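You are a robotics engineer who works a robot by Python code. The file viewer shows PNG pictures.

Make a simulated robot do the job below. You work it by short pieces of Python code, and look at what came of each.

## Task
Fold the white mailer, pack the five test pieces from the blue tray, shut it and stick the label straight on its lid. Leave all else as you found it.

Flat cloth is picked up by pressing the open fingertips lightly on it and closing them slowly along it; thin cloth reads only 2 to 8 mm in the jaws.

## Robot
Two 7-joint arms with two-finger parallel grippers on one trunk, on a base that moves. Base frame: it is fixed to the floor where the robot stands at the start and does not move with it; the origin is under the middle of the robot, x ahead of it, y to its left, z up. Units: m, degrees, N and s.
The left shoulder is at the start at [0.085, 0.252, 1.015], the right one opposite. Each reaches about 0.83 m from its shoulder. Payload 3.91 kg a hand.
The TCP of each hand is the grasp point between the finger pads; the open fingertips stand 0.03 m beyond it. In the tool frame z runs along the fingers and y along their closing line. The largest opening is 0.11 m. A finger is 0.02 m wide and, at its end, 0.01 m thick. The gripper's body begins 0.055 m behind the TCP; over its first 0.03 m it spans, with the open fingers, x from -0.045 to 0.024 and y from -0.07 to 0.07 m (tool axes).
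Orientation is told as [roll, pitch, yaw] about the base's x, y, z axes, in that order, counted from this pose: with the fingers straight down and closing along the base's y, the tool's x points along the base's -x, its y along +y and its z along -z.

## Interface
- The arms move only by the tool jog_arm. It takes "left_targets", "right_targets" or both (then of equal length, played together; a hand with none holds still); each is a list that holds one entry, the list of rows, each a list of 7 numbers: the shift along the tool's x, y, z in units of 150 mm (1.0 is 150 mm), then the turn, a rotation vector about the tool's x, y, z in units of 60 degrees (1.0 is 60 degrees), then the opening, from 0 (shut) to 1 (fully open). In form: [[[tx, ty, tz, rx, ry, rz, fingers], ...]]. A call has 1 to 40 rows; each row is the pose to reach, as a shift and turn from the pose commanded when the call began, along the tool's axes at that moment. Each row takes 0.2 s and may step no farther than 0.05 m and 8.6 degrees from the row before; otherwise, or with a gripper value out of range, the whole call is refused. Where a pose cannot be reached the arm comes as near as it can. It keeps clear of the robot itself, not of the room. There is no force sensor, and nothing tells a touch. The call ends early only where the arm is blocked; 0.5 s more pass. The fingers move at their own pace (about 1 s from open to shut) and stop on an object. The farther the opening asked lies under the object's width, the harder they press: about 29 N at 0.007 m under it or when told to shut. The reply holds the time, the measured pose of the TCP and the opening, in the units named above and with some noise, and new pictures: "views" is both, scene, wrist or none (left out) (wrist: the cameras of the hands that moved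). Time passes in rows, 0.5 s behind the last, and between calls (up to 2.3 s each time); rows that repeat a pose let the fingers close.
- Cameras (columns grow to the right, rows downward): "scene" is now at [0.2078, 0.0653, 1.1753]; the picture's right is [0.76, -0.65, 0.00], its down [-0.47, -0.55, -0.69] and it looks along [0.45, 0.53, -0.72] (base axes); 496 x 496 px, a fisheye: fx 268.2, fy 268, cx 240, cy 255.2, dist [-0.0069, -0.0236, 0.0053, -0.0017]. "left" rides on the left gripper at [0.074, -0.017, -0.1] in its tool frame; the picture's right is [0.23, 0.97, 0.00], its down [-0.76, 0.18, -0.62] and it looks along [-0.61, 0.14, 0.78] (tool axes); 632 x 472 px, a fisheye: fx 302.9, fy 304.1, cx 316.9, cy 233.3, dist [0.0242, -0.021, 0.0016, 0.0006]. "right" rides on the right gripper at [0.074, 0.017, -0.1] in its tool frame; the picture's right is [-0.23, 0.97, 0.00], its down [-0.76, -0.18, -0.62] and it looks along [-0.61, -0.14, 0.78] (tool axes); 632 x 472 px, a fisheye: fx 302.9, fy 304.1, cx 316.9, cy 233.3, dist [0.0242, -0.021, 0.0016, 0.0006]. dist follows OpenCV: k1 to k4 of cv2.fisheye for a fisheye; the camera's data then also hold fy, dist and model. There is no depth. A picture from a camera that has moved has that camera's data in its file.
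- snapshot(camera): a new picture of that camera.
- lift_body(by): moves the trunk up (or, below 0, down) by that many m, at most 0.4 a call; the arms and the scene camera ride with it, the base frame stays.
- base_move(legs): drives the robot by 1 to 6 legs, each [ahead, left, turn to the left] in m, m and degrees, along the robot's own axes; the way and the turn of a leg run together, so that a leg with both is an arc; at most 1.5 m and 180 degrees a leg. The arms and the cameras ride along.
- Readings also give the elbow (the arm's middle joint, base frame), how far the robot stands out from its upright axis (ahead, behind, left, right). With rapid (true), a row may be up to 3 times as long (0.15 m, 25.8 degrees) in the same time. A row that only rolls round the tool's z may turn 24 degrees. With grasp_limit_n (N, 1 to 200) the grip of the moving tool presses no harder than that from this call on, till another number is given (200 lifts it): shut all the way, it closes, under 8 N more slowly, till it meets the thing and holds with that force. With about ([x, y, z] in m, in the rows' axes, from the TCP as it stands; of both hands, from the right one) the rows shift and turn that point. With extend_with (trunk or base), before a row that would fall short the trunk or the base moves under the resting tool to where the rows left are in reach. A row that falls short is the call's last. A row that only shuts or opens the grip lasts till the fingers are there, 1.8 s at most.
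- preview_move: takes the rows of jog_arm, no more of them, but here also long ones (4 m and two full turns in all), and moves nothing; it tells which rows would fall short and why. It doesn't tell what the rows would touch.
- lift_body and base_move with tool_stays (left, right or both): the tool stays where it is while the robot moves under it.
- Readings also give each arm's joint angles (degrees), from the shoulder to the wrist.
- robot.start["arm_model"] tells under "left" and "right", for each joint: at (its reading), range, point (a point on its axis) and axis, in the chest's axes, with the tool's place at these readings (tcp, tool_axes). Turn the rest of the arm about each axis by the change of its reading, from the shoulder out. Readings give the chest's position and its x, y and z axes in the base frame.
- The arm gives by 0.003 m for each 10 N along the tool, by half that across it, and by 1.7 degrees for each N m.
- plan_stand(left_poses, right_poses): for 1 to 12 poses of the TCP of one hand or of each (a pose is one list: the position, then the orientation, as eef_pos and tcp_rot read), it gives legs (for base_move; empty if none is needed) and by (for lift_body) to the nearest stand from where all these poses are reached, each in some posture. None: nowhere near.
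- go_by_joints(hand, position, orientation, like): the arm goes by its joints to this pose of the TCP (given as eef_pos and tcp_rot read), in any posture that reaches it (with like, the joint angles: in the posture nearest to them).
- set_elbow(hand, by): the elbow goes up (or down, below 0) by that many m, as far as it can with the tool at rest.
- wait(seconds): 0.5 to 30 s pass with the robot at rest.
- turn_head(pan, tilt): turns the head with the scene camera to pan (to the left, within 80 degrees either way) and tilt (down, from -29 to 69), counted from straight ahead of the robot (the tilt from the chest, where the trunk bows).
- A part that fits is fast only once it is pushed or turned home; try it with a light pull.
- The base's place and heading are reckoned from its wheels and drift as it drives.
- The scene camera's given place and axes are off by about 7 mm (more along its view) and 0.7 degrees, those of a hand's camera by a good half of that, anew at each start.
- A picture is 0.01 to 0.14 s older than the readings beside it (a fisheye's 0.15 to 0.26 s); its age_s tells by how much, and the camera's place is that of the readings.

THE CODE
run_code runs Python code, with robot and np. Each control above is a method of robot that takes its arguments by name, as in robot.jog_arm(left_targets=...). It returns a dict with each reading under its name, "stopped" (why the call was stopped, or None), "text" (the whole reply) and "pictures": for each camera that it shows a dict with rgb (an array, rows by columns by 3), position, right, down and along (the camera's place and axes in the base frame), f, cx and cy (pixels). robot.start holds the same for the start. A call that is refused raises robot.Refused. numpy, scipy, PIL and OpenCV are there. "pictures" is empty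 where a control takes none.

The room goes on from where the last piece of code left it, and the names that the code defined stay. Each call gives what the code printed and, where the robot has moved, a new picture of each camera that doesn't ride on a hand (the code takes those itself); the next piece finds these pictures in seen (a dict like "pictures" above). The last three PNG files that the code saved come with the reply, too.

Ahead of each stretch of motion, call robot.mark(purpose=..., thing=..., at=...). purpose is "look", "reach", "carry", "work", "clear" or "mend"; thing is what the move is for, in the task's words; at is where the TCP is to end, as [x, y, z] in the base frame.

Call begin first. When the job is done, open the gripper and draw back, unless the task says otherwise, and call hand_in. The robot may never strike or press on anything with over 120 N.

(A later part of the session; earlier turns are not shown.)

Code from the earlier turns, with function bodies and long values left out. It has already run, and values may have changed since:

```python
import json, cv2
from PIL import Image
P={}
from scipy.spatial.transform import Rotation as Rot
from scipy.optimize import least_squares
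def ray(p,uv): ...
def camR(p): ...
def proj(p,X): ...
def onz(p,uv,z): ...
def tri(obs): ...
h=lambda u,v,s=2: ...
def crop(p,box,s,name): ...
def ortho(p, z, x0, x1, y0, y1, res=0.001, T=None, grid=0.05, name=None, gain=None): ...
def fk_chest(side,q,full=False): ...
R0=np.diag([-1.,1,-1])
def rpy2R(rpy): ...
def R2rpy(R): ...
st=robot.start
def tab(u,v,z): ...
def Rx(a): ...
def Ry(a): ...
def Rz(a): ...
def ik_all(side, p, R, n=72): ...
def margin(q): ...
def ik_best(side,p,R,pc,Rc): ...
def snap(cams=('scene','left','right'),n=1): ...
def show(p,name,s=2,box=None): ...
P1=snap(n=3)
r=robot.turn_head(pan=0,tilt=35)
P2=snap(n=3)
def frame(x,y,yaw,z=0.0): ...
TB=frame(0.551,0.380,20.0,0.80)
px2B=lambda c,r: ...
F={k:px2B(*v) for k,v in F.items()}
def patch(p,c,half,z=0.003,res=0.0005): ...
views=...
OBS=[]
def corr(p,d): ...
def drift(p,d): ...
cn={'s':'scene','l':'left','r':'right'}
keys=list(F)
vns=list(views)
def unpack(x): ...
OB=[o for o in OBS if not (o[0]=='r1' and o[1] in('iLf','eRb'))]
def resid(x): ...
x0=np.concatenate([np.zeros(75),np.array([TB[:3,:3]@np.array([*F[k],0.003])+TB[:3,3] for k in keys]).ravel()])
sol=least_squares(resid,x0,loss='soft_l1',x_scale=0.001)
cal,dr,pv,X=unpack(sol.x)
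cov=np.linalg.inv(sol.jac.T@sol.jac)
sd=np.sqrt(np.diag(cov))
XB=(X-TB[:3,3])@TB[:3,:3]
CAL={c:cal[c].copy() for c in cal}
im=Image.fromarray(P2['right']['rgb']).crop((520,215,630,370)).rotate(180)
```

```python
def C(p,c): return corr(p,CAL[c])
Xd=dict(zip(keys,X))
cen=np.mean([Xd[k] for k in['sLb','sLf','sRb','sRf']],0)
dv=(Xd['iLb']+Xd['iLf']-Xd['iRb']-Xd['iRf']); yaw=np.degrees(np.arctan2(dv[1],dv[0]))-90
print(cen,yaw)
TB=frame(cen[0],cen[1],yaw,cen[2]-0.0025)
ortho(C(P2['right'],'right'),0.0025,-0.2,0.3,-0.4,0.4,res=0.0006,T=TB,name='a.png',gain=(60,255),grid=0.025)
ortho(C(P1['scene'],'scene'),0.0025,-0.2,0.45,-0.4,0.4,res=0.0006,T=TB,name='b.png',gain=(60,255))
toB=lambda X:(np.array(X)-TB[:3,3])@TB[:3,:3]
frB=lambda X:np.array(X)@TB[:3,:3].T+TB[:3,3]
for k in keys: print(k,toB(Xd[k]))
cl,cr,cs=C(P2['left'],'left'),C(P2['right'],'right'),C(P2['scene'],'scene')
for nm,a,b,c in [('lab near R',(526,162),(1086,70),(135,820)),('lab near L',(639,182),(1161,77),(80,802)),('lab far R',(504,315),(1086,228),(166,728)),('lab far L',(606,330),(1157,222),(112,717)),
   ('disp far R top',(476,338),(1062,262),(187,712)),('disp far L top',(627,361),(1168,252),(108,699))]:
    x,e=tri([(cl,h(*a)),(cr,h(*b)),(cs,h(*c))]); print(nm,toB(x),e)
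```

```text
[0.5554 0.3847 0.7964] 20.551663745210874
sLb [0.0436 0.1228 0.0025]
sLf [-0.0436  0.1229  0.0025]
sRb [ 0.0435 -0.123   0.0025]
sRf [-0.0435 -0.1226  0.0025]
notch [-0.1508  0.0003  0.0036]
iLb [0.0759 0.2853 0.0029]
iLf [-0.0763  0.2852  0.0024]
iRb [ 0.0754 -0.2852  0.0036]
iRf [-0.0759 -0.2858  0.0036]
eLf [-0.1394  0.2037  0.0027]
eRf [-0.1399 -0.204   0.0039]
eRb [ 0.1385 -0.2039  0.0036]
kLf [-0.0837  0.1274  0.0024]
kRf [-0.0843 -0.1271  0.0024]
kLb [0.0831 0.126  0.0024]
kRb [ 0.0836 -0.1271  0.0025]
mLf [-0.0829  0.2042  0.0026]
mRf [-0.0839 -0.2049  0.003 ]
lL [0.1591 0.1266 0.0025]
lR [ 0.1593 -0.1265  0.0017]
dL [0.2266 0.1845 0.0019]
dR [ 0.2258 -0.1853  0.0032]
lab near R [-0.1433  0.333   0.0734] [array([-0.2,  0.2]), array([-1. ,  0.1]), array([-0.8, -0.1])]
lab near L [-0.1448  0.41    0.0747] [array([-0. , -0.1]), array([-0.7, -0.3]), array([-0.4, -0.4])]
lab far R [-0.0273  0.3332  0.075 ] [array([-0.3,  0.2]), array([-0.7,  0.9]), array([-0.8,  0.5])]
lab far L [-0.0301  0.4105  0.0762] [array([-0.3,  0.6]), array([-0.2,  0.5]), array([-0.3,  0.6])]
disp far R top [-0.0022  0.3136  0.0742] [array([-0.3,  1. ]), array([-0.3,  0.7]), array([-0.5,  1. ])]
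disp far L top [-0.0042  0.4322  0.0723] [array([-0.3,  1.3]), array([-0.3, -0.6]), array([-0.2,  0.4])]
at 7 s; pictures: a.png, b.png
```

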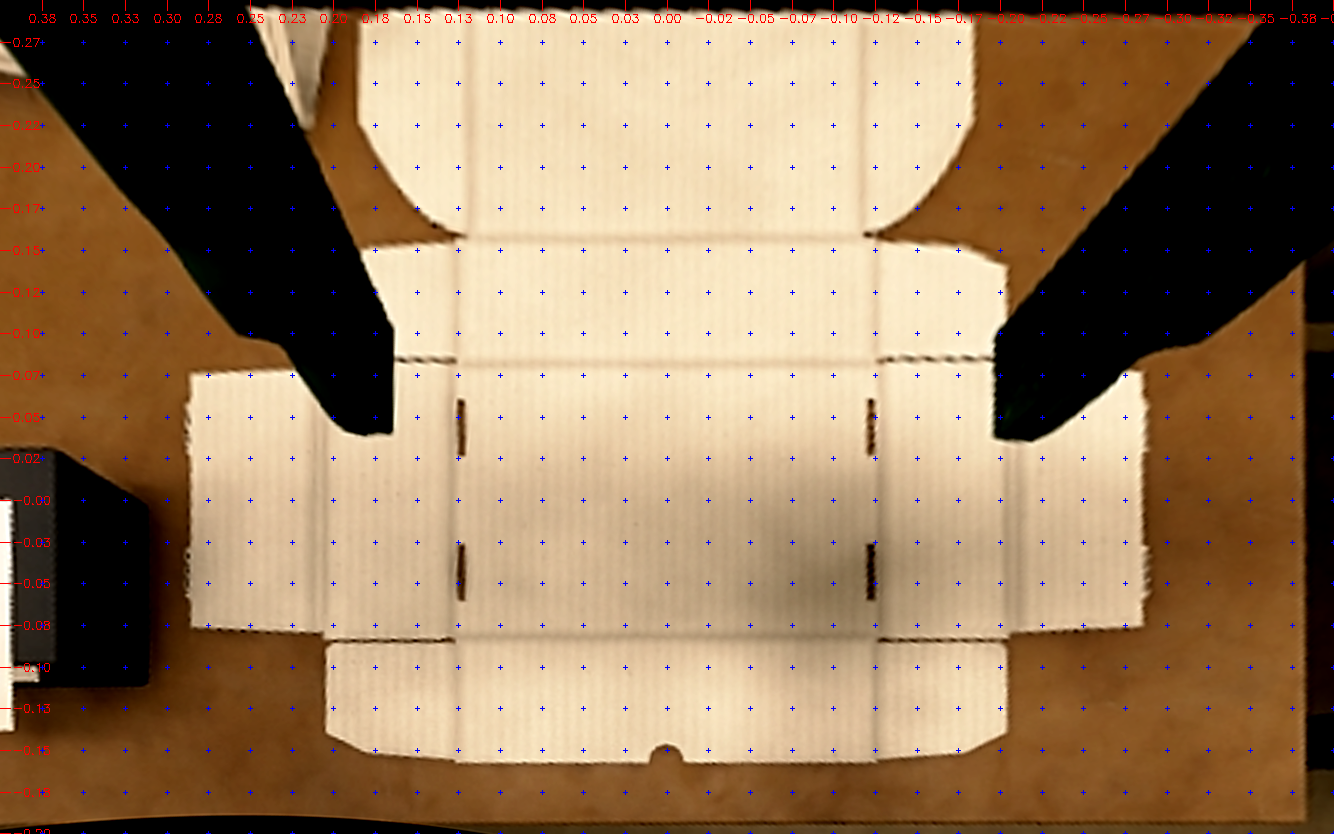

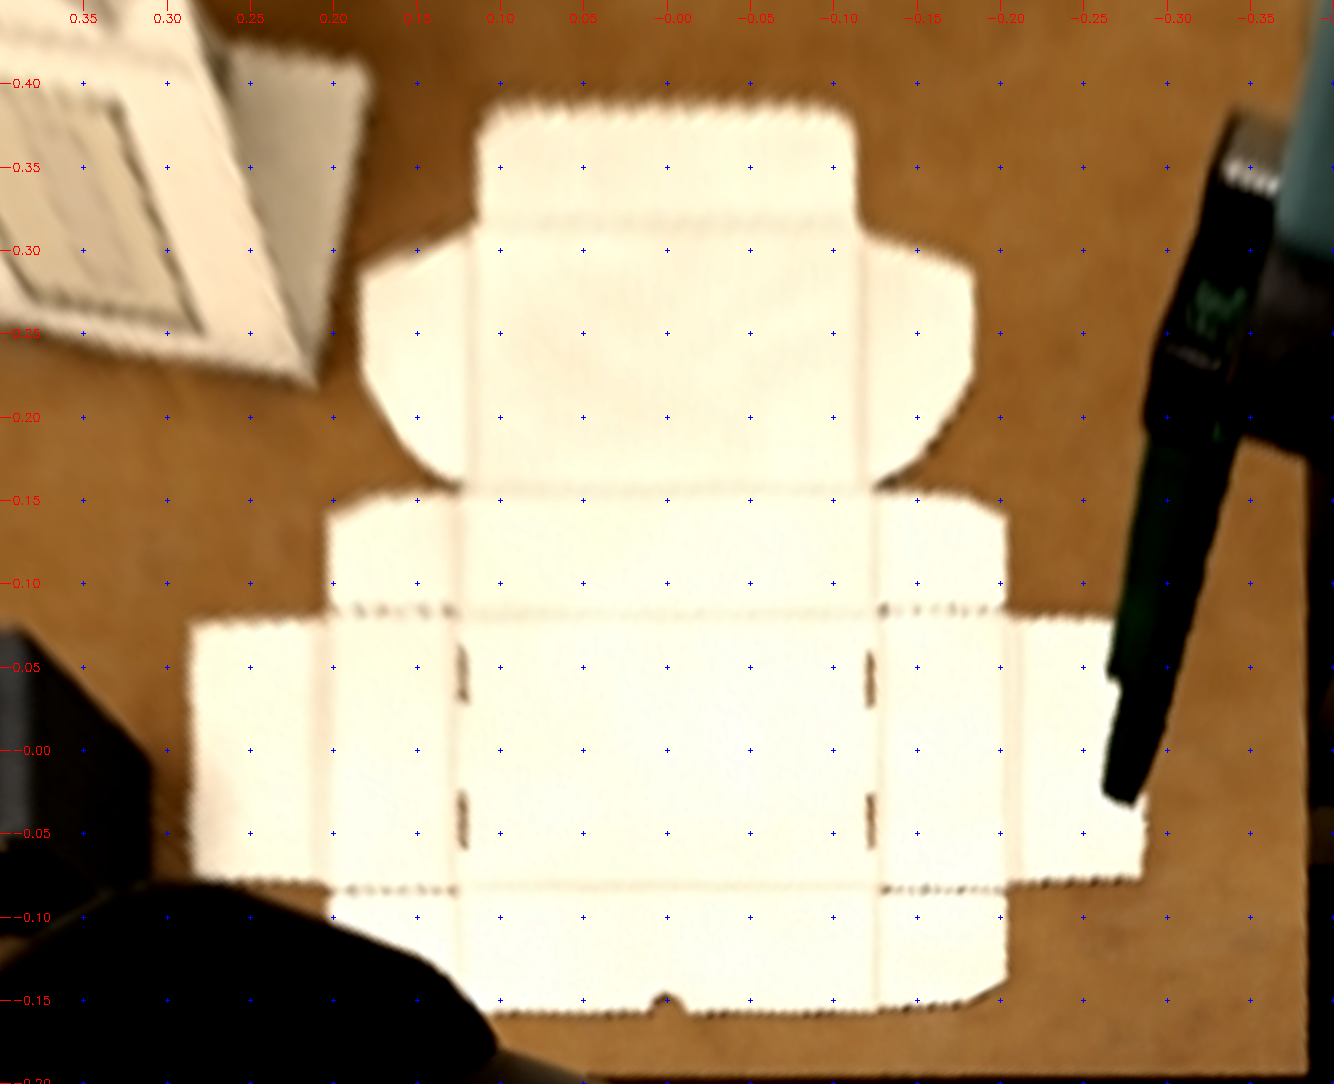

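```python
from scipy.spatial.transform import Slerp
import itertools
STATE=dict(r)   # last move reading
def meas(side,r=None):
    r=r or STATE; return np.array(r[side+'_eef_pos']),rpy2R(r[side+'_tcp_rot'])
CMD={s:[*meas(s),0.11] for s in['left','right']}
def boxpts(x,y,z): return np.array(list(itertools.product(x,y,z)))
EDG=[(0,1),(0,2),(0,4),(1,3),(1,5),(2,3),(2,6),(3,7),(4,5),(4,6),(5,7),(6,7)]
def hand_boxes(side,w):
    b={}
    for sg,nm in[(1,'f+'),(-1,'f-')]:
        b[nm+'tip']=boxpts([-.01,.01],[sg*w/2,sg*(w/2+.01)],[.008,.03])
        b[nm]=boxpts([-.011,.011],[sg*w/2,sg*(w/2+.017)],[-.055,.008])
    b['body']=boxpts([-.045,.024],[-.07,.07],[-.085,-.055])
    b['blue']=boxpts([-.045,.03],[-.066,.066],[-.115,-.085])
    b['flange']=boxpts([-.04,.04],[-.04,.04],[-.15,-.115])
    b['wrist']=boxpts([-.05,.05],[-.05,.05],[-.24,-.15])
    sg=-1 if side=='left' else 1
    Rcm=np.array([[-0.23*sg,0.97,0],[-0.76,-0.18*sg,-0.62],[-0.61,-0.14*sg,0.78]]).T
    b['cam']=boxpts([-.022,.022],[-.022,.022],[-.026,.002])@Rcm.T+[0.074,0.017*sg,-0.1]
    return b
def draw(p,segs,s=2,box=None,name=None,col=(255,0,0),img=None):
    if img is None:
        im=Image.fromarray(p['rgb'])
        if box: im=im.crop(box)
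        img=np.array(im.resize((int(im.width*s),int(im.height*s)),Image.BICUBIC))
    o=np.array(box[:2]) if box else np.zeros(2)
    for a,b in segs:
        uv=(proj(p,np.linspace(a,b,12))-o+0.5)*s-0.5
        cv2.polylines(img,[np.round(uv*16).astype(np.int32)],False,col,1,cv2.LINE_AA,4)
    if name: Image.fromarray(img).save(name)
    return img
def hand_segs(side,p,R,w):
    S=[]
    for k,B in hand_boxes(side,w).items():
        W=B@R.T+p; S+=[(W[i],W[j]) for i,j in EDG]
    return S
draw(cs,hand_segs('right',*meas('right'),0.11),3,(80,40,340,370),'a.png')
draw(cr,hand_segs('right',*meas('right'),0.11)[:60],2,None,'b.png')
draw(C(P['scene'],'scene'),hand_segs('left',*meas('left',st),0.11),4,(20,0,220,200),'c.png')
for i in range(4):
    q=robot.snapshot(camera='right'); print(q.keys(),q['pictures']['right']['position'],q['pictures']['right']['along'])
```

```text
dict_keys(['stopped', 'text', 'taken', 'pictures']) [0.3797 0.36   1.2298] [ 0.6169  0.0753 -0.7835]
dict_keys(['stopped', 'text', 'taken', 'pictures']) [0.3797 0.36   1.2298] [ 0.6169  0.0753 -0.7835]
dict_keys(['stopped', 'text', 'taken', 'pictures']) [0.3797 0.36   1.2298] [ 0.6169  0.0753 -0.7835]
dict_keys(['stopped', 'text', 'taken', 'pictures']) [0.3797 0.36   1.2298] [ 0.6169  0.0753 -0.7835]
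at 7 s; pictures: a.png, b.png, c.png
```

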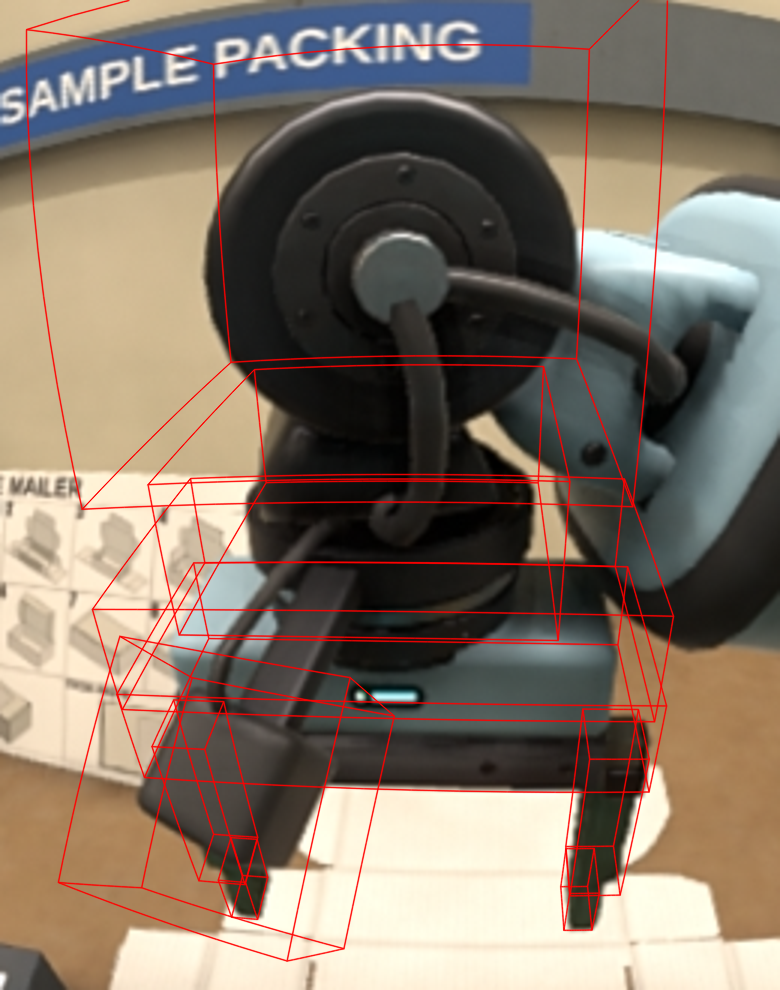

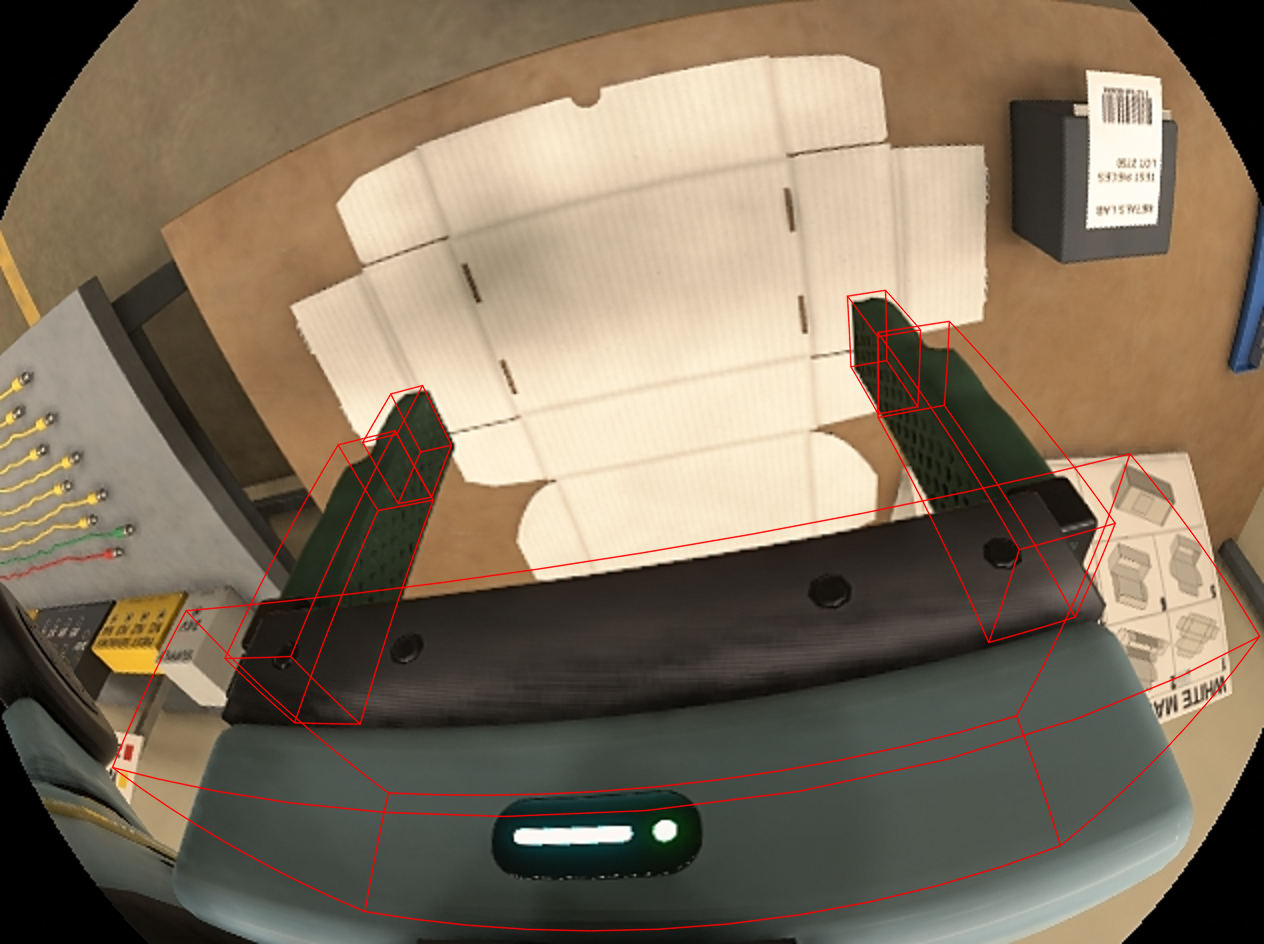

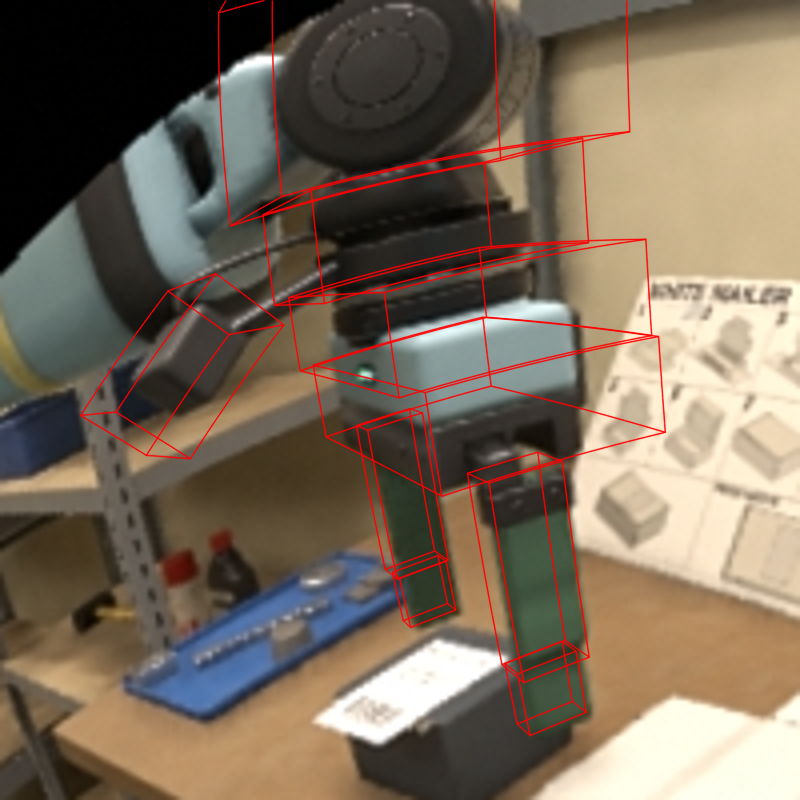

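```python
def hand_boxes(side,w):
    b={}
    for sg,nm in[(1,'f+'),(-1,'f-')]:
        b[nm+'tip']=boxpts([-.01,.01],[sg*w/2,sg*(w/2+.01)],[.005,.03])
        b[nm]=boxpts([-.011,.011],[sg*w/2,sg*(w/2+.016)],[-.055,.005])
    b['body']=boxpts([-.045,.024],[-.07,.07],[-.085,-.055])
    b['blue']=boxpts([-.03,.024],[-.06,.06],[-.105,-.085])
    b['flange']=boxpts([-.034,.034],[-.034,.034],[-.15,-.105])
    b['wrist']=boxpts([-.044,.044],[-.044,.044],[-.234,-.15])
    sg=-1 if side=='left' else 1
    Rcm=np.array([[-0.23*sg,0.97,0],[-0.76,-0.18*sg,-0.62],[-0.61,-0.14*sg,0.78]]).T
    b['cam']=boxpts([-.016,.016],[-.016,.016],[-.022,.002])@Rcm.T+[0.074,0.017*sg,-0.1]
    return b
def surf(B,step=0.008):
    o=B[0];ax=[B[4]-o,B[2]-o,B[1]-o]
    g=[np.linspace(0,1,max(2,int(np.linalg.norm(a)/step)+2)) for a in ax]
    G=np.array(np.meshgrid(*g,indexing='ij')).reshape(3,-1).T
    G=G[((G==0)|(G==1)).any(1)]
    return o+G@np.array(ax)
def hand_cloud(side,k,parts=None):
    p,R,w=k; return np.vstack([surf(B) for n,B in hand_boxes(side,w).items() if parts is None or n in parts])@R.T+p
from scipy.spatial import cKDTree
def hand_gap(kl,kr): return cKDTree(hand_cloud('left',kl)).query(hand_cloud('right',kr))[0].min()
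# poses in the box frame: (p,R,w)
def K(pt,R,w,at=(0,0,0)): return (np.array(pt,float)-R@np.array(at,float),R,w)
def Kb(k): return (frB(k[0]),TB[:3,:3]@k[1],k[2])
def curB(side): p,R,w=CMD[side]; return (toB(p),TB[:3,:3].T@R,w)
def measB(side,r=None):
    r=r or STATE; p,R=meas(side,r); return (toB(p),TB[:3,:3].T@R,r[side+'_width'])
def ang(Ra,Rb): return np.degrees(Rot.from_matrix(Ra.T@Rb).magnitude())
def lerpK(a,b,t):
    rv=Rot.from_matrix(a[1].T@b[1]).as_rotvec()
    return (a[0]+(b[0]-a[0])*t,a[1]@Rot.from_rotvec(rv*t).as_matrix(),a[2]+(b[2]-a[2])*t)
def line(a,b,v=0.04,va=7.5,n=None):
    n=n or max(1,int(np.ceil(max(np.linalg.norm(b[0]-a[0])/v,ang(a[1],b[1])/va))))
    return [lerpK(a,b,(i+1)/n) for i in range(n)]
def bez(ks,v=0.042,va=7.8,n=None,ease=0.5):
    # Bezier curve over the control poses, evenly paced, easing out at its end
    def ev(t):
        q=list(ks)
        while len(q)>1: q=[lerpK(q[i],q[i+1],t) for i in range(len(q)-1)]
        return q[0]
    ts=np.linspace(0,1,121); D=[ev(t) for t in ts]
    c=np.r_[0,np.cumsum([max(np.linalg.norm(D[i+1][0]-D[i][0])/v,ang(D[i][1],D[i+1][1])/va,1e-6) for i in range(120)])]
    n=n or int(np.ceil(c[-1]+2*ease))
    wts=np.ones(n); 
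    if n>3 and ease: wts[-1]=0.4; wts[-2]=0.8; wts[0]=0.8
    s=np.cumsum(wts)/wts.sum()*c[-1]
    return [ev(t) for t in np.interp(s,c,ts)]
def rows_of(side,path):
    p0,R_0,_=CMD[side]; out=[]
    for k in path:
        p,R,w=Kb(k)
        out.append([*map(float,R_0.T@(p-p0)/0.15),*map(float,np.degrees(Rot.from_matrix(R_0.T@R).as_rotvec())/60),float(np.clip(w/0.11,0,1))])
    return out
def pad(L,Rr):
    n=max(len(L or []),len(Rr or []))
    f=lambda P_:None if not P_ else list(P_)+[P_[-1]]*(n-len(P_))
    return f(L),f(Rr)
def args_of(L,Rr):
    a={}
    if L: a['left_targets']=[rows_of('left',L)]
    if Rr: a['right_targets']=[rows_of('right',Rr)]
    return a
def prev(L=None,Rr=None):
    L,Rr=pad(L,Rr); n=len(L or Rr)
    g=[hand_gap(L[i] if L else curB('left'),Rr[i] if Rr else curB('right')) for i in range(n)]
    print('rows',n,'min hand gap %.3f at %d'%(min(g),int(np.argmin(g))))
    print(robot.preview_move(**args_of(L[:40] if L else None,Rr[:40] if Rr else None))['text'])
def report(r=None):
    r=r or STATE
    for s in['left','right']:
        m=measB(s,r); c=curB(s)
        e=np.degrees(Rot.from_matrix(m[1]@c[1].T).as_rotvec())
        print(s,'B pos',m[0],'err mm',np.round((m[0]-c[0])*1000,1),'rot err',np.round(e,1),'w',m[2],'q',r[s+'_joint angles'],'elbow',np.round(toB(r[s+'_elbow']),2))
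def go(L=None,Rr=None,quiet=False,**kw):
    global STATE
    L,Rr=pad(L,Rr)
    r=robot.jog_arm(**args_of(L,Rr),**kw); STATE=dict(r)
    for s,P_ in(('left',L),('right',Rr)):
        if P_: CMD[s]=list(Kb(P_[-1]))
    if r['stopped']: print('STOPPED',r['stopped']); print(r['text'])
    extra=[l for l in r['text'].split('\n') if not any(l.startswith(x) for x in('t:','left_','right_','trunk','robot x','stands','chest','head'))]
    if extra and not r['stopped']: print('TEXT:',extra)
    if not quiet: print('t',r['t']); report(r)
    return r
def sync(side,keepz=False):
    p,R=meas(side); CMD[side][0]=p; CMD[side][1]=R
def mark(purpose,thing,k): robot.mark(purpose=purpose,thing=thing,at=[float(x) for x in np.round(Kb(k)[0],3)])
def up(k,dz=0,dx=0,dy=0,w=None): return (k[0]+[dx,dy,dz],k[1],k[2] if w is None else w)
TIP=(0,0,0.03)
def edgeP(w,sg): return (0,sg*w/2,0.03)
kL=K([-0.01,0.06,0.015],R0,0.10,TIP)
RF=Ry(-3)@Rz(90)@R0
kR=K([-0.164,-0.085,0.013],RF,0.095,edgeP(0.095,1))
l0,r0=curB('left'),curB('right'); print(l0[0],r0[0])
PR=bez([r0,(r0[0]+[0,-0.11,-0.05],lerpK(r0,kR,0.5)[1],0.1),up(kR,0.1),kR])
PL=bez([l0,up(l0,-0.05,0.08,-0.1),up(kL,0.16,0,0.03),kL])
print(len(PL),len(PR)); prev(PL,PR)
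```

```text
[-0.1548  0.4004  0.3886] [-0.1     0.0213  0.3348]
14 14
rows 14 min hand gap 0.035 at 13
left hand would fall short: row 11, 12, 13, 14 (row 11: joint 1, 2 at its end (1 is at the shoulder); short by 0.031 m and 0.0 degrees; another posture of the arm reaches the last pose; with extend_with the robot looks for a place from which the rows are in reach)
at 7 s; pictures: scene
```

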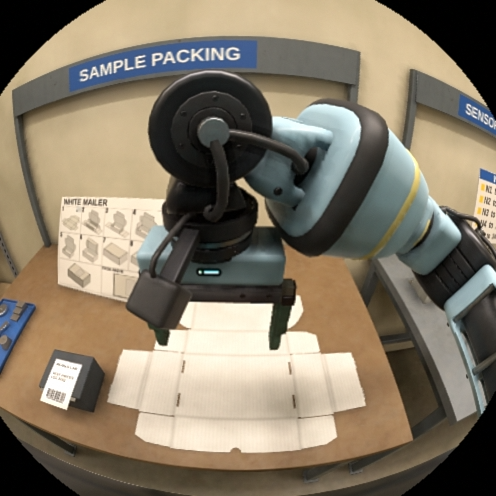

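```python
def chest(r=None):
    r=r or STATE; M=np.array(r['chest axes']).T; U,S,Vt=np.linalg.svd(M); return np.array(r['chest position']),U@Vt
def ikB(side,k,like=None,n=72,branch=None):
    pc,Rc=chest(); p,R,w=Kb(k)
    sol=ik_all(side,Rc.T@(p-pc),Rc.T@R,n)
    if branch is not None: sol=[s for s in sol if np.sign(s[0][5])==branch]
    if not sol: return None
    if like is None: q,e=max(sol,key=lambda s:margin(s[0]))
    else: q,e=min(sol,key=lambda s:np.sum((s[0]-like)**2)+1e4*max(0,5-margin(s[0])))
    return round(margin(q)),np.round(q),np.round(toB(Rc@e+pc),2)
def fkB(side,q):
    pc,Rc=chest(); p,R=fk_chest(side,q); return (toB(Rc@p+pc),TB[:3,:3].T@Rc@R,0.1)
print(ikB('left',kL),ikB('left',up(kL,0.08)))
print(ikB('right',kR,branch=1),ikB('right',kR,branch=-1))
q0=np.array(STATE['left_joint angles']); q1=ikB('left',up(kL,0.06))[1]
for t in np.linspace(0,1,9):
    k=fkB('left',q0+(q1-q0)*t); print(k[0],np.round(k[1][:,2],2))
for c1,c2 in [((-0.17,0.42,0.15),(-0.08,0.2,0.17)),((-0.16,0.3,0.12),(-0.05,0.12,0.14)),((-0.155,0.4,0.1),(-0.1,0.15,0.16))]:
    PL=bez([l0,(np.array(c1),l0[1],0.1),(np.array(c2),l0[1],0.1),kL]); print(robot.preview_move(**args_of(PL,None))['text'])
```

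```text
(39, array([ 113.,   21., -108.,  101.,   84.,  -72.,   82.]), array([-0.08,  0.34,  0.33])) (38, array([ 122.,   23., -105.,  105.,   93.,  -77.,   81.]), array([-0.08,  0.35,  0.39]))
(12, array([ 135.,   13., -134.,  126., -101.,   48., -160.]), array([-0.09, -0.31,  0.45])) (18, array([ 128.,   18., -127.,  126.,   77.,  -57.,   18.]), array([-0.09, -0.34,  0.41]))
[-0.1547  0.4012  0.3875] [ 0.  0. -1.]
[-0.1322  0.4197  0.3392] [ 0.04 -0.19 -0.98]
[-0.1008  0.4069  0.2856] [ 0.04 -0.35 -0.93]
[-0.0657  0.3634  0.2369] [ 0.   -0.46 -0.89]
[-0.0354  0.2964  0.1988] [-0.06 -0.5  -0.86]
[-0.017   0.2185  0.171 ] [-0.13 -0.47 -0.88]
[-0.0115  0.1447  0.1483] [-0.15 -0.36 -0.92]
[-0.0125  0.0882  0.1261] [-0.11 -0.2  -0.97]
[-0.0079  0.0573  0.1052] [ 0.01 -0.   -1.  ]
left hand would fall short: row 13, 14, 15 (row 13: joint 1, 2 at its end (1 is at the shoulder); short by 0.024 m and 0.0 degrees; another posture of the arm reaches the last pose; with extend_with the robot looks for a place from which the rows are in reach)
left hand would fall short: row 12, 13, 14 (row 12: joint 1, 2 at its end (1 is at the shoulder); short by 0.028 m and 0.0 degrees; another posture of the arm reaches the last pose; with extend_with the robot looks for a place from which the rows are in reach)
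left hand would fall short: row 13, 14, 15 (row 13: joint 1, 2 at its end (1 is at the shoulder); short by 0.027 m and 0.0 degrees; another posture of the arm reaches the last pose; with extend_with the robot looks for a place from which the rows are in reach)
at 7 s; pictures: scene
```

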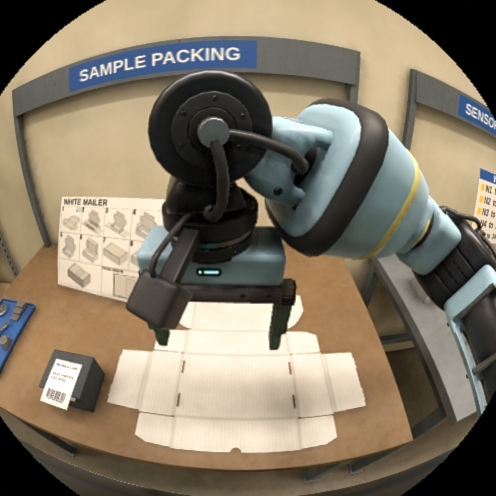

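```python
q0=np.array(STATE['right_joint angles'])
for kk in [up(kR,0.08),up(kR,0.12,0,-0.05)]:
    res=ikB('right',kk,branch=-1); print(res); q1=res[1]
    for t in np.linspace(0,1,9):
        k=fkB('right',q0+(q1-q0)*t); print(k[0],np.round(k[1][:,2],2))
# later right-hand poses in both wrist branches
def earpose(th,ph,ga,d=0.05,hh=0.04,w=0.0):
    t,f,g=np.radians([th,ph,ga]); ew=np.array([np.cos(t),0,np.sin(t)]); nw=np.array([-np.sin(t),0,np.cos(t)]); o=np.array([0,-1.,0])
    ee=o*np.cos(f)+nw*np.sin(f); z=-(ee*np.cos(g)+ew*np.sin(g)); x=ew*np.cos(g)-ee*np.sin(g); y=np.cross(z,x)
    return (np.array([0.082,-0.1255,0.002])+ew*hh+ee*d,np.stack([x,y,z],1),w)
for a in [(0,90,0),(20,60,0),(45,35,15),(90,0,35),(118,0,35),(90,0,70)]:
    k=earpose(*a); print(a,ikB('right',k,branch=-1),ikB('right',k,branch=1))
for nm,k in [('side',K([0,-0.24,0.0],R0,0.1,TIP)),('roll',K([0,-0.1,0.1],R0,0.1,TIP)),('hold',K([0,-0.06,0],R0,0.1,TIP))]:
    print(nm,ikB('right',k,branch=-1),ikB('right',k,branch=1))
```

```text
(14, array([ 148.,   15., -130.,  130.,   95.,  -49.,   12.]), array([-0.12, -0.32,  0.52]))
[-0.0997  0.0221  0.3345] [-0.  0. -1.]
[-0.1834  0.051   0.3208] [-0.37  0.11 -0.92]
[-0.2525  0.0741  0.3333] [-0.68  0.22 -0.7 ]
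[-0.2822  0.1066  0.3562] [-0.81  0.41 -0.41]
[-0.2628  0.145   0.3599] [-0.69  0.68 -0.24]
[-0.2055  0.1643  0.3229] [-0.39  0.88 -0.28]
[-0.1405  0.1338  0.2493] [-0.05  0.84 -0.54]
[-0.1039  0.043   0.17  ] [ 0.14  0.51 -0.85]
[-0.1194 -0.0857  0.1253] [ 0.06 -0.   -1.  ]
(9, array([ 161.,   21., -137.,  135.,  105.,  -45.,   -0.]), array([-0.17, -0.36,  0.57]))
[-0.0997  0.0221  0.3345] [-0.  0. -1.]
[-0.1841  0.0431  0.3228] [-0.36  0.08 -0.93]
[-0.2535  0.0596  0.3356] [-0.67  0.18 -0.72]
[-0.2827  0.0884  0.3586] [-0.8   0.39 -0.45]
[-0.2601  0.1238  0.3642] [-0.68  0.67 -0.29]
[-0.1962  0.1362  0.3325] [-0.35  0.87 -0.34]
[-0.1253  0.0942  0.2689] [ 0.01  0.81 -0.58]
[-0.0907 -0.0066  0.2021] [ 0.19  0.47 -0.86]
[-0.1198 -0.1336  0.1673] [ 0.05 -0.01 -1.  ]
(0, 90, 0) (41, array([ 112.,   19., -106.,   71.,   93.,  -73., -128.]), array([-0.08, -0.34,  0.33])) (41, array([ 112.,   19., -106.,   71.,  -87.,   73.,   52.]), array([-0.08, -0.34,  0.33]))
(20, 60, 0) (36, array([ 111.,   42., -110.,   95.,   91.,  -33., -136.]), array([-0.14, -0.46,  0.33])) (49, array([102.,  44., -96.,  95., -95.,  40.,  44.]), array([-0.15, -0.46,  0.29]))
(45, 35, 15) (24, array([ 100.,   48., -102.,   88.,  140.,  -31.,  148.]), array([-0.18, -0.48,  0.29])) (56, array([ 90.,  49., -87.,  88., -54.,  36., -23.]), array([-0.19, -0.49,  0.26]))
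(90, 0, 35) (50, array([ 72.,  41., -55.,  78., 112., -65., 104.]), array([-0.2 , -0.45,  0.19])) (61, array([ 88.,  45., -82.,  78., -49.,  54., -84.]), array([-0.18, -0.47,  0.24]))
(118, 0, 35) (50, array([ 69.,  51., -64.,  94., 113., -38.,  83.]), array([-0.24, -0.5 ,  0.2 ])) (50, array([  92.,   54.,  -96.,   94.,  -39.,   25., -114.]), array([-0.21, -0.5 ,  0.26]))
(90, 0, 70) (40, array([ 108.,   39., -102.,   87.,  100.,  -59.,  132.]), array([-0.13, -0.44,  0.31])) (52, array([103.,  39., -95.,  87., -84.,  62., -47.]), array([-0.14, -0.44,  0.3 ]))
side (37, array([ 107.,   48., -104.,  107.,   79.,  -73.,   61.]), array([-0.17, -0.48,  0.32])) (37, array([ 107.,   48., -104.,  107., -101.,   73., -119.]), array([-0.17, -0.48,  0.32]))
roll (38, array([ 126.,   27., -109.,  106.,   95.,  -74.,   76.]), array([-0.1 , -0.38,  0.4 ])) (38, array([ 126.,   27., -109.,  106.,  -85.,   74., -104.]), array([-0.1 , -0.38,  0.4 ]))
hold (40, array([ 107.,   20., -103.,   97.,   80.,  -75.,   78.]), array([-0.09, -0.34,  0.3 ])) (40, array([ 107.,   20., -103.,   97., -100.,   75., -102.]), array([-0.09, -0.34,  0.3 ]))
at 7 s; pictures: none, as the robot has not moved
```

```python
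RF=Ry(-3)@Rz(-90)@R0
kR=K([-0.164,-0.105,0.013],RF,0.095,edgeP(0.095,-1))
kL=K([-0.01,0.068,0.015],R0,0.09,TIP)
print(ikB('right',kR,branch=1))
PR=bez([r0,(r0[0]+[0,-0.14,-0.03],lerpK(r0,kR,0.4)[1],0.1),up(kR,0.1,0,-0.02),kR])
q0=np.array(STATE['left_joint angles']); q1=ikB('left',up(kL,0.06))[1]
PL=[fkB('left',q0+(q1-q0)*t) for t in np.linspace(0,1,17)[1:]]+[up(kL,0.025),kL]
prev(PL,PR)
for c1,c2 in [((0.05,0.42,0.3),(0.05,0.15,0.17)),((0.0,0.5,0.2),(0.05,0.15,0.2))]:
    PL2=bez([l0,(np.array(c1),l0[1],0.1),(np.array(c2),l0[1],0.1),kL]); print(robot.preview_move(**args_of(PL2,None))['text'])
```

```text
(16, array([ 130.,   21., -130.,  128., -104.,   55.,   17.]), array([-0.09, -0.35,  0.42]))
rows 18 min hand gap 0.033 at 17
every row is in reach
left hand would fall short: row 13, 14, 15 (row 13: joint 1, 2 at its end (1 is at the shoulder); short by 0.041 m and 0.0 degrees; another posture of the arm reaches the last pose; with extend_with the robot looks for a place from which the rows are in reach)
left hand would fall short: row 13, 14, 15 (row 13: joint 1, 2 at its end (1 is at the shoulder); short by 0.038 m and 0.0 degrees; another posture of the arm reaches the last pose; with extend_with the robot looks for a place from which the rows are in reach)
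at 7 s; pictures: scene
```

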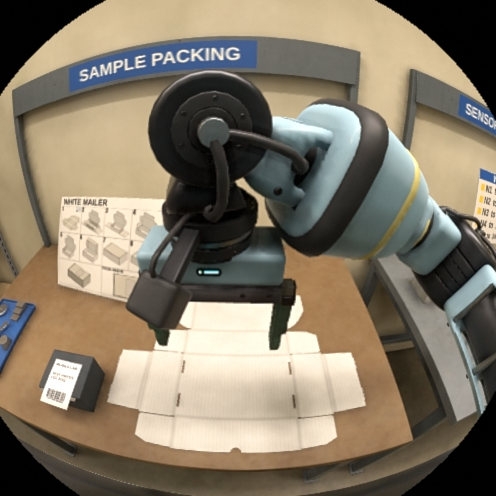

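```python
mark("reach","white mailer's front wall",kR)
r=go(PL,PR)
def look(cams=('scene','left','right'),n=2,s=2):
    global V
    S_=snap(cams,n); V={c:C(S_[c],c) for c in S_}; V['raw']=S_
    for c in cams: show(V[c],c+'.png',s)
    return V
V3=look()
```

```text
TEXT: ["left joints allow a turn about the tool's z of: [250.0, -110.0]", "right joints allow a turn about the tool's z of: [180.0, -190.0]"]
t 10.9
left B pos [-0.0092  0.0714  0.0421] err mm [ 0.8  3.4 -2.9] rot err [ 0.2  0.2 -0.3] w 0.0902 q [87.9, 23.9, -77.3, 101.5, 65.6, -95.8, 73.9] elbow [-0.12  0.36  0.22]
right B pos [-0.1175 -0.1044  0.0463] err mm [0.6 0.6 0.9] rot err [-0.  -0.1 -0.2] w 0.095 q [102.9, 32.5, -101.2, 127.6, -112.7, 82.9, 7.5] elbow [-0.12 -0.41  0.29]
at 11 s; pictures: scene, scene.png, left.png, right.png
```

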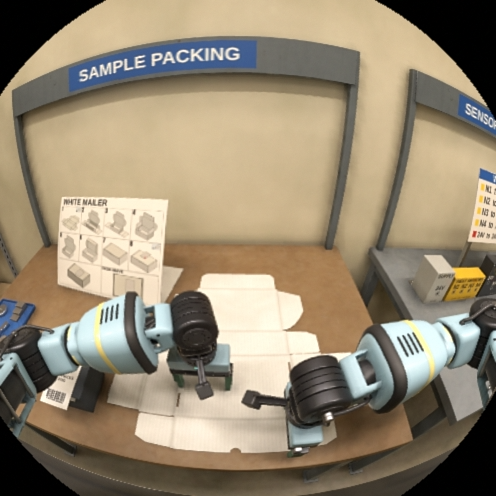

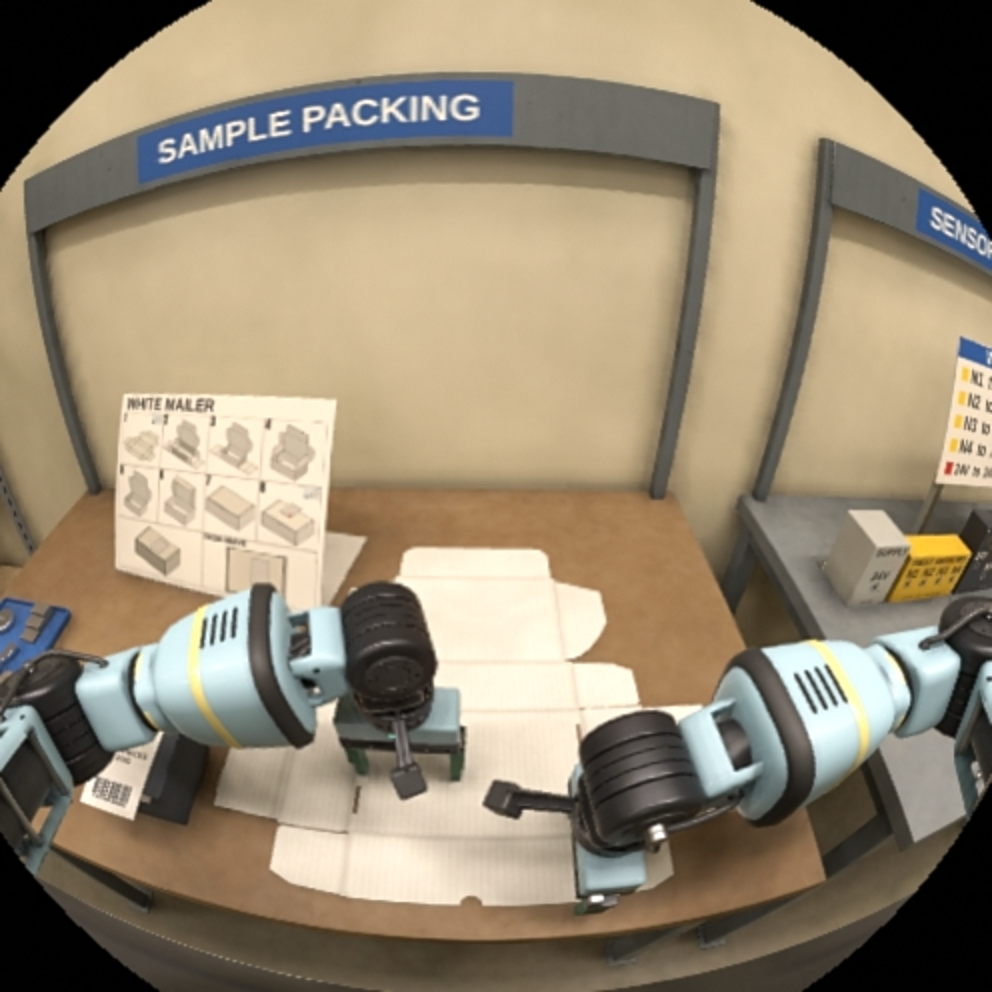

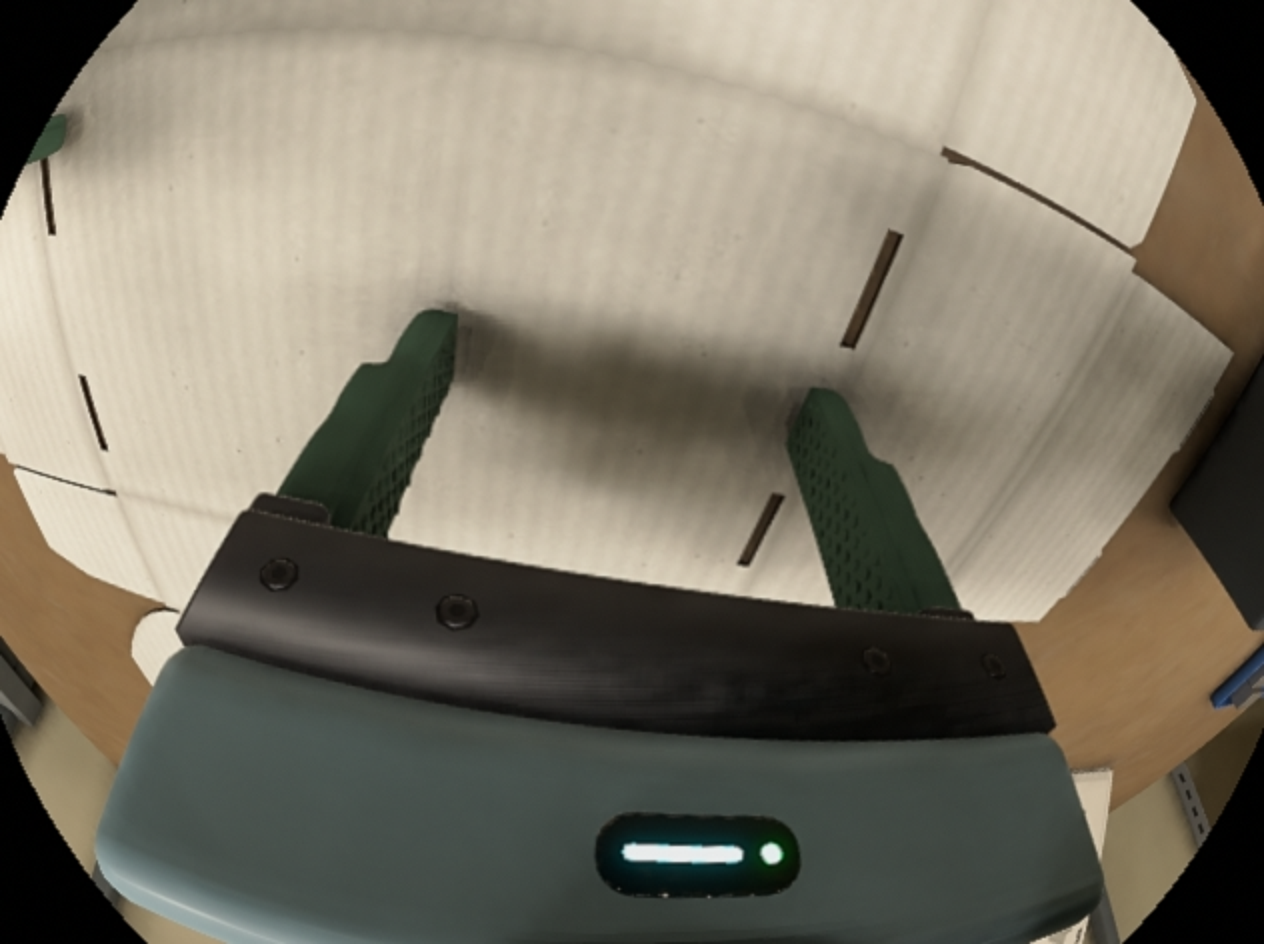

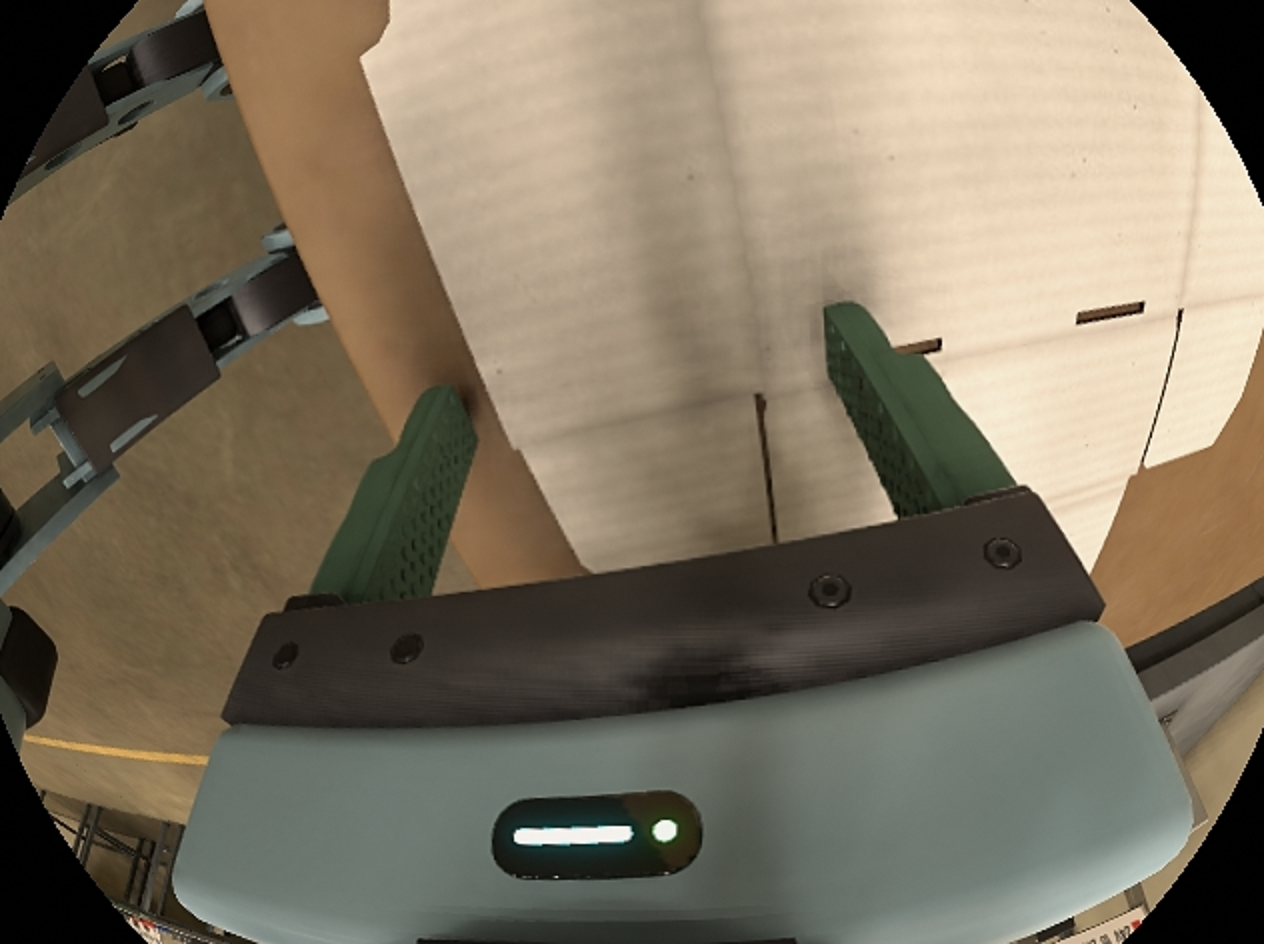

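```python
ortho(V['left'],0.0025,-0.17,0.17,-0.22,0.3,res=0.0004,T=TB,name='a.png',grid=0.02)
ortho(V['right'],0.0025,-0.2,0.17,-0.3,0.05,res=0.0003,T=TB,name='b.png',grid=0.02)
a=Image.fromarray(V['left']['rgb']).crop((400,60,520,190)).resize((840,910),Image.BICUBIC)
b=Image.fromarray(V['right']['rgb']).crop((520,130,610,195)).resize((810,585),Image.BICUBIC)
c=Image.new('RGB',(1650,910)); c.paste(a,(0,0)); c.paste(b,(840,0)); c.save('c.png')
```

```text
at 11 s; pictures: a.png, b.png, c.png
```

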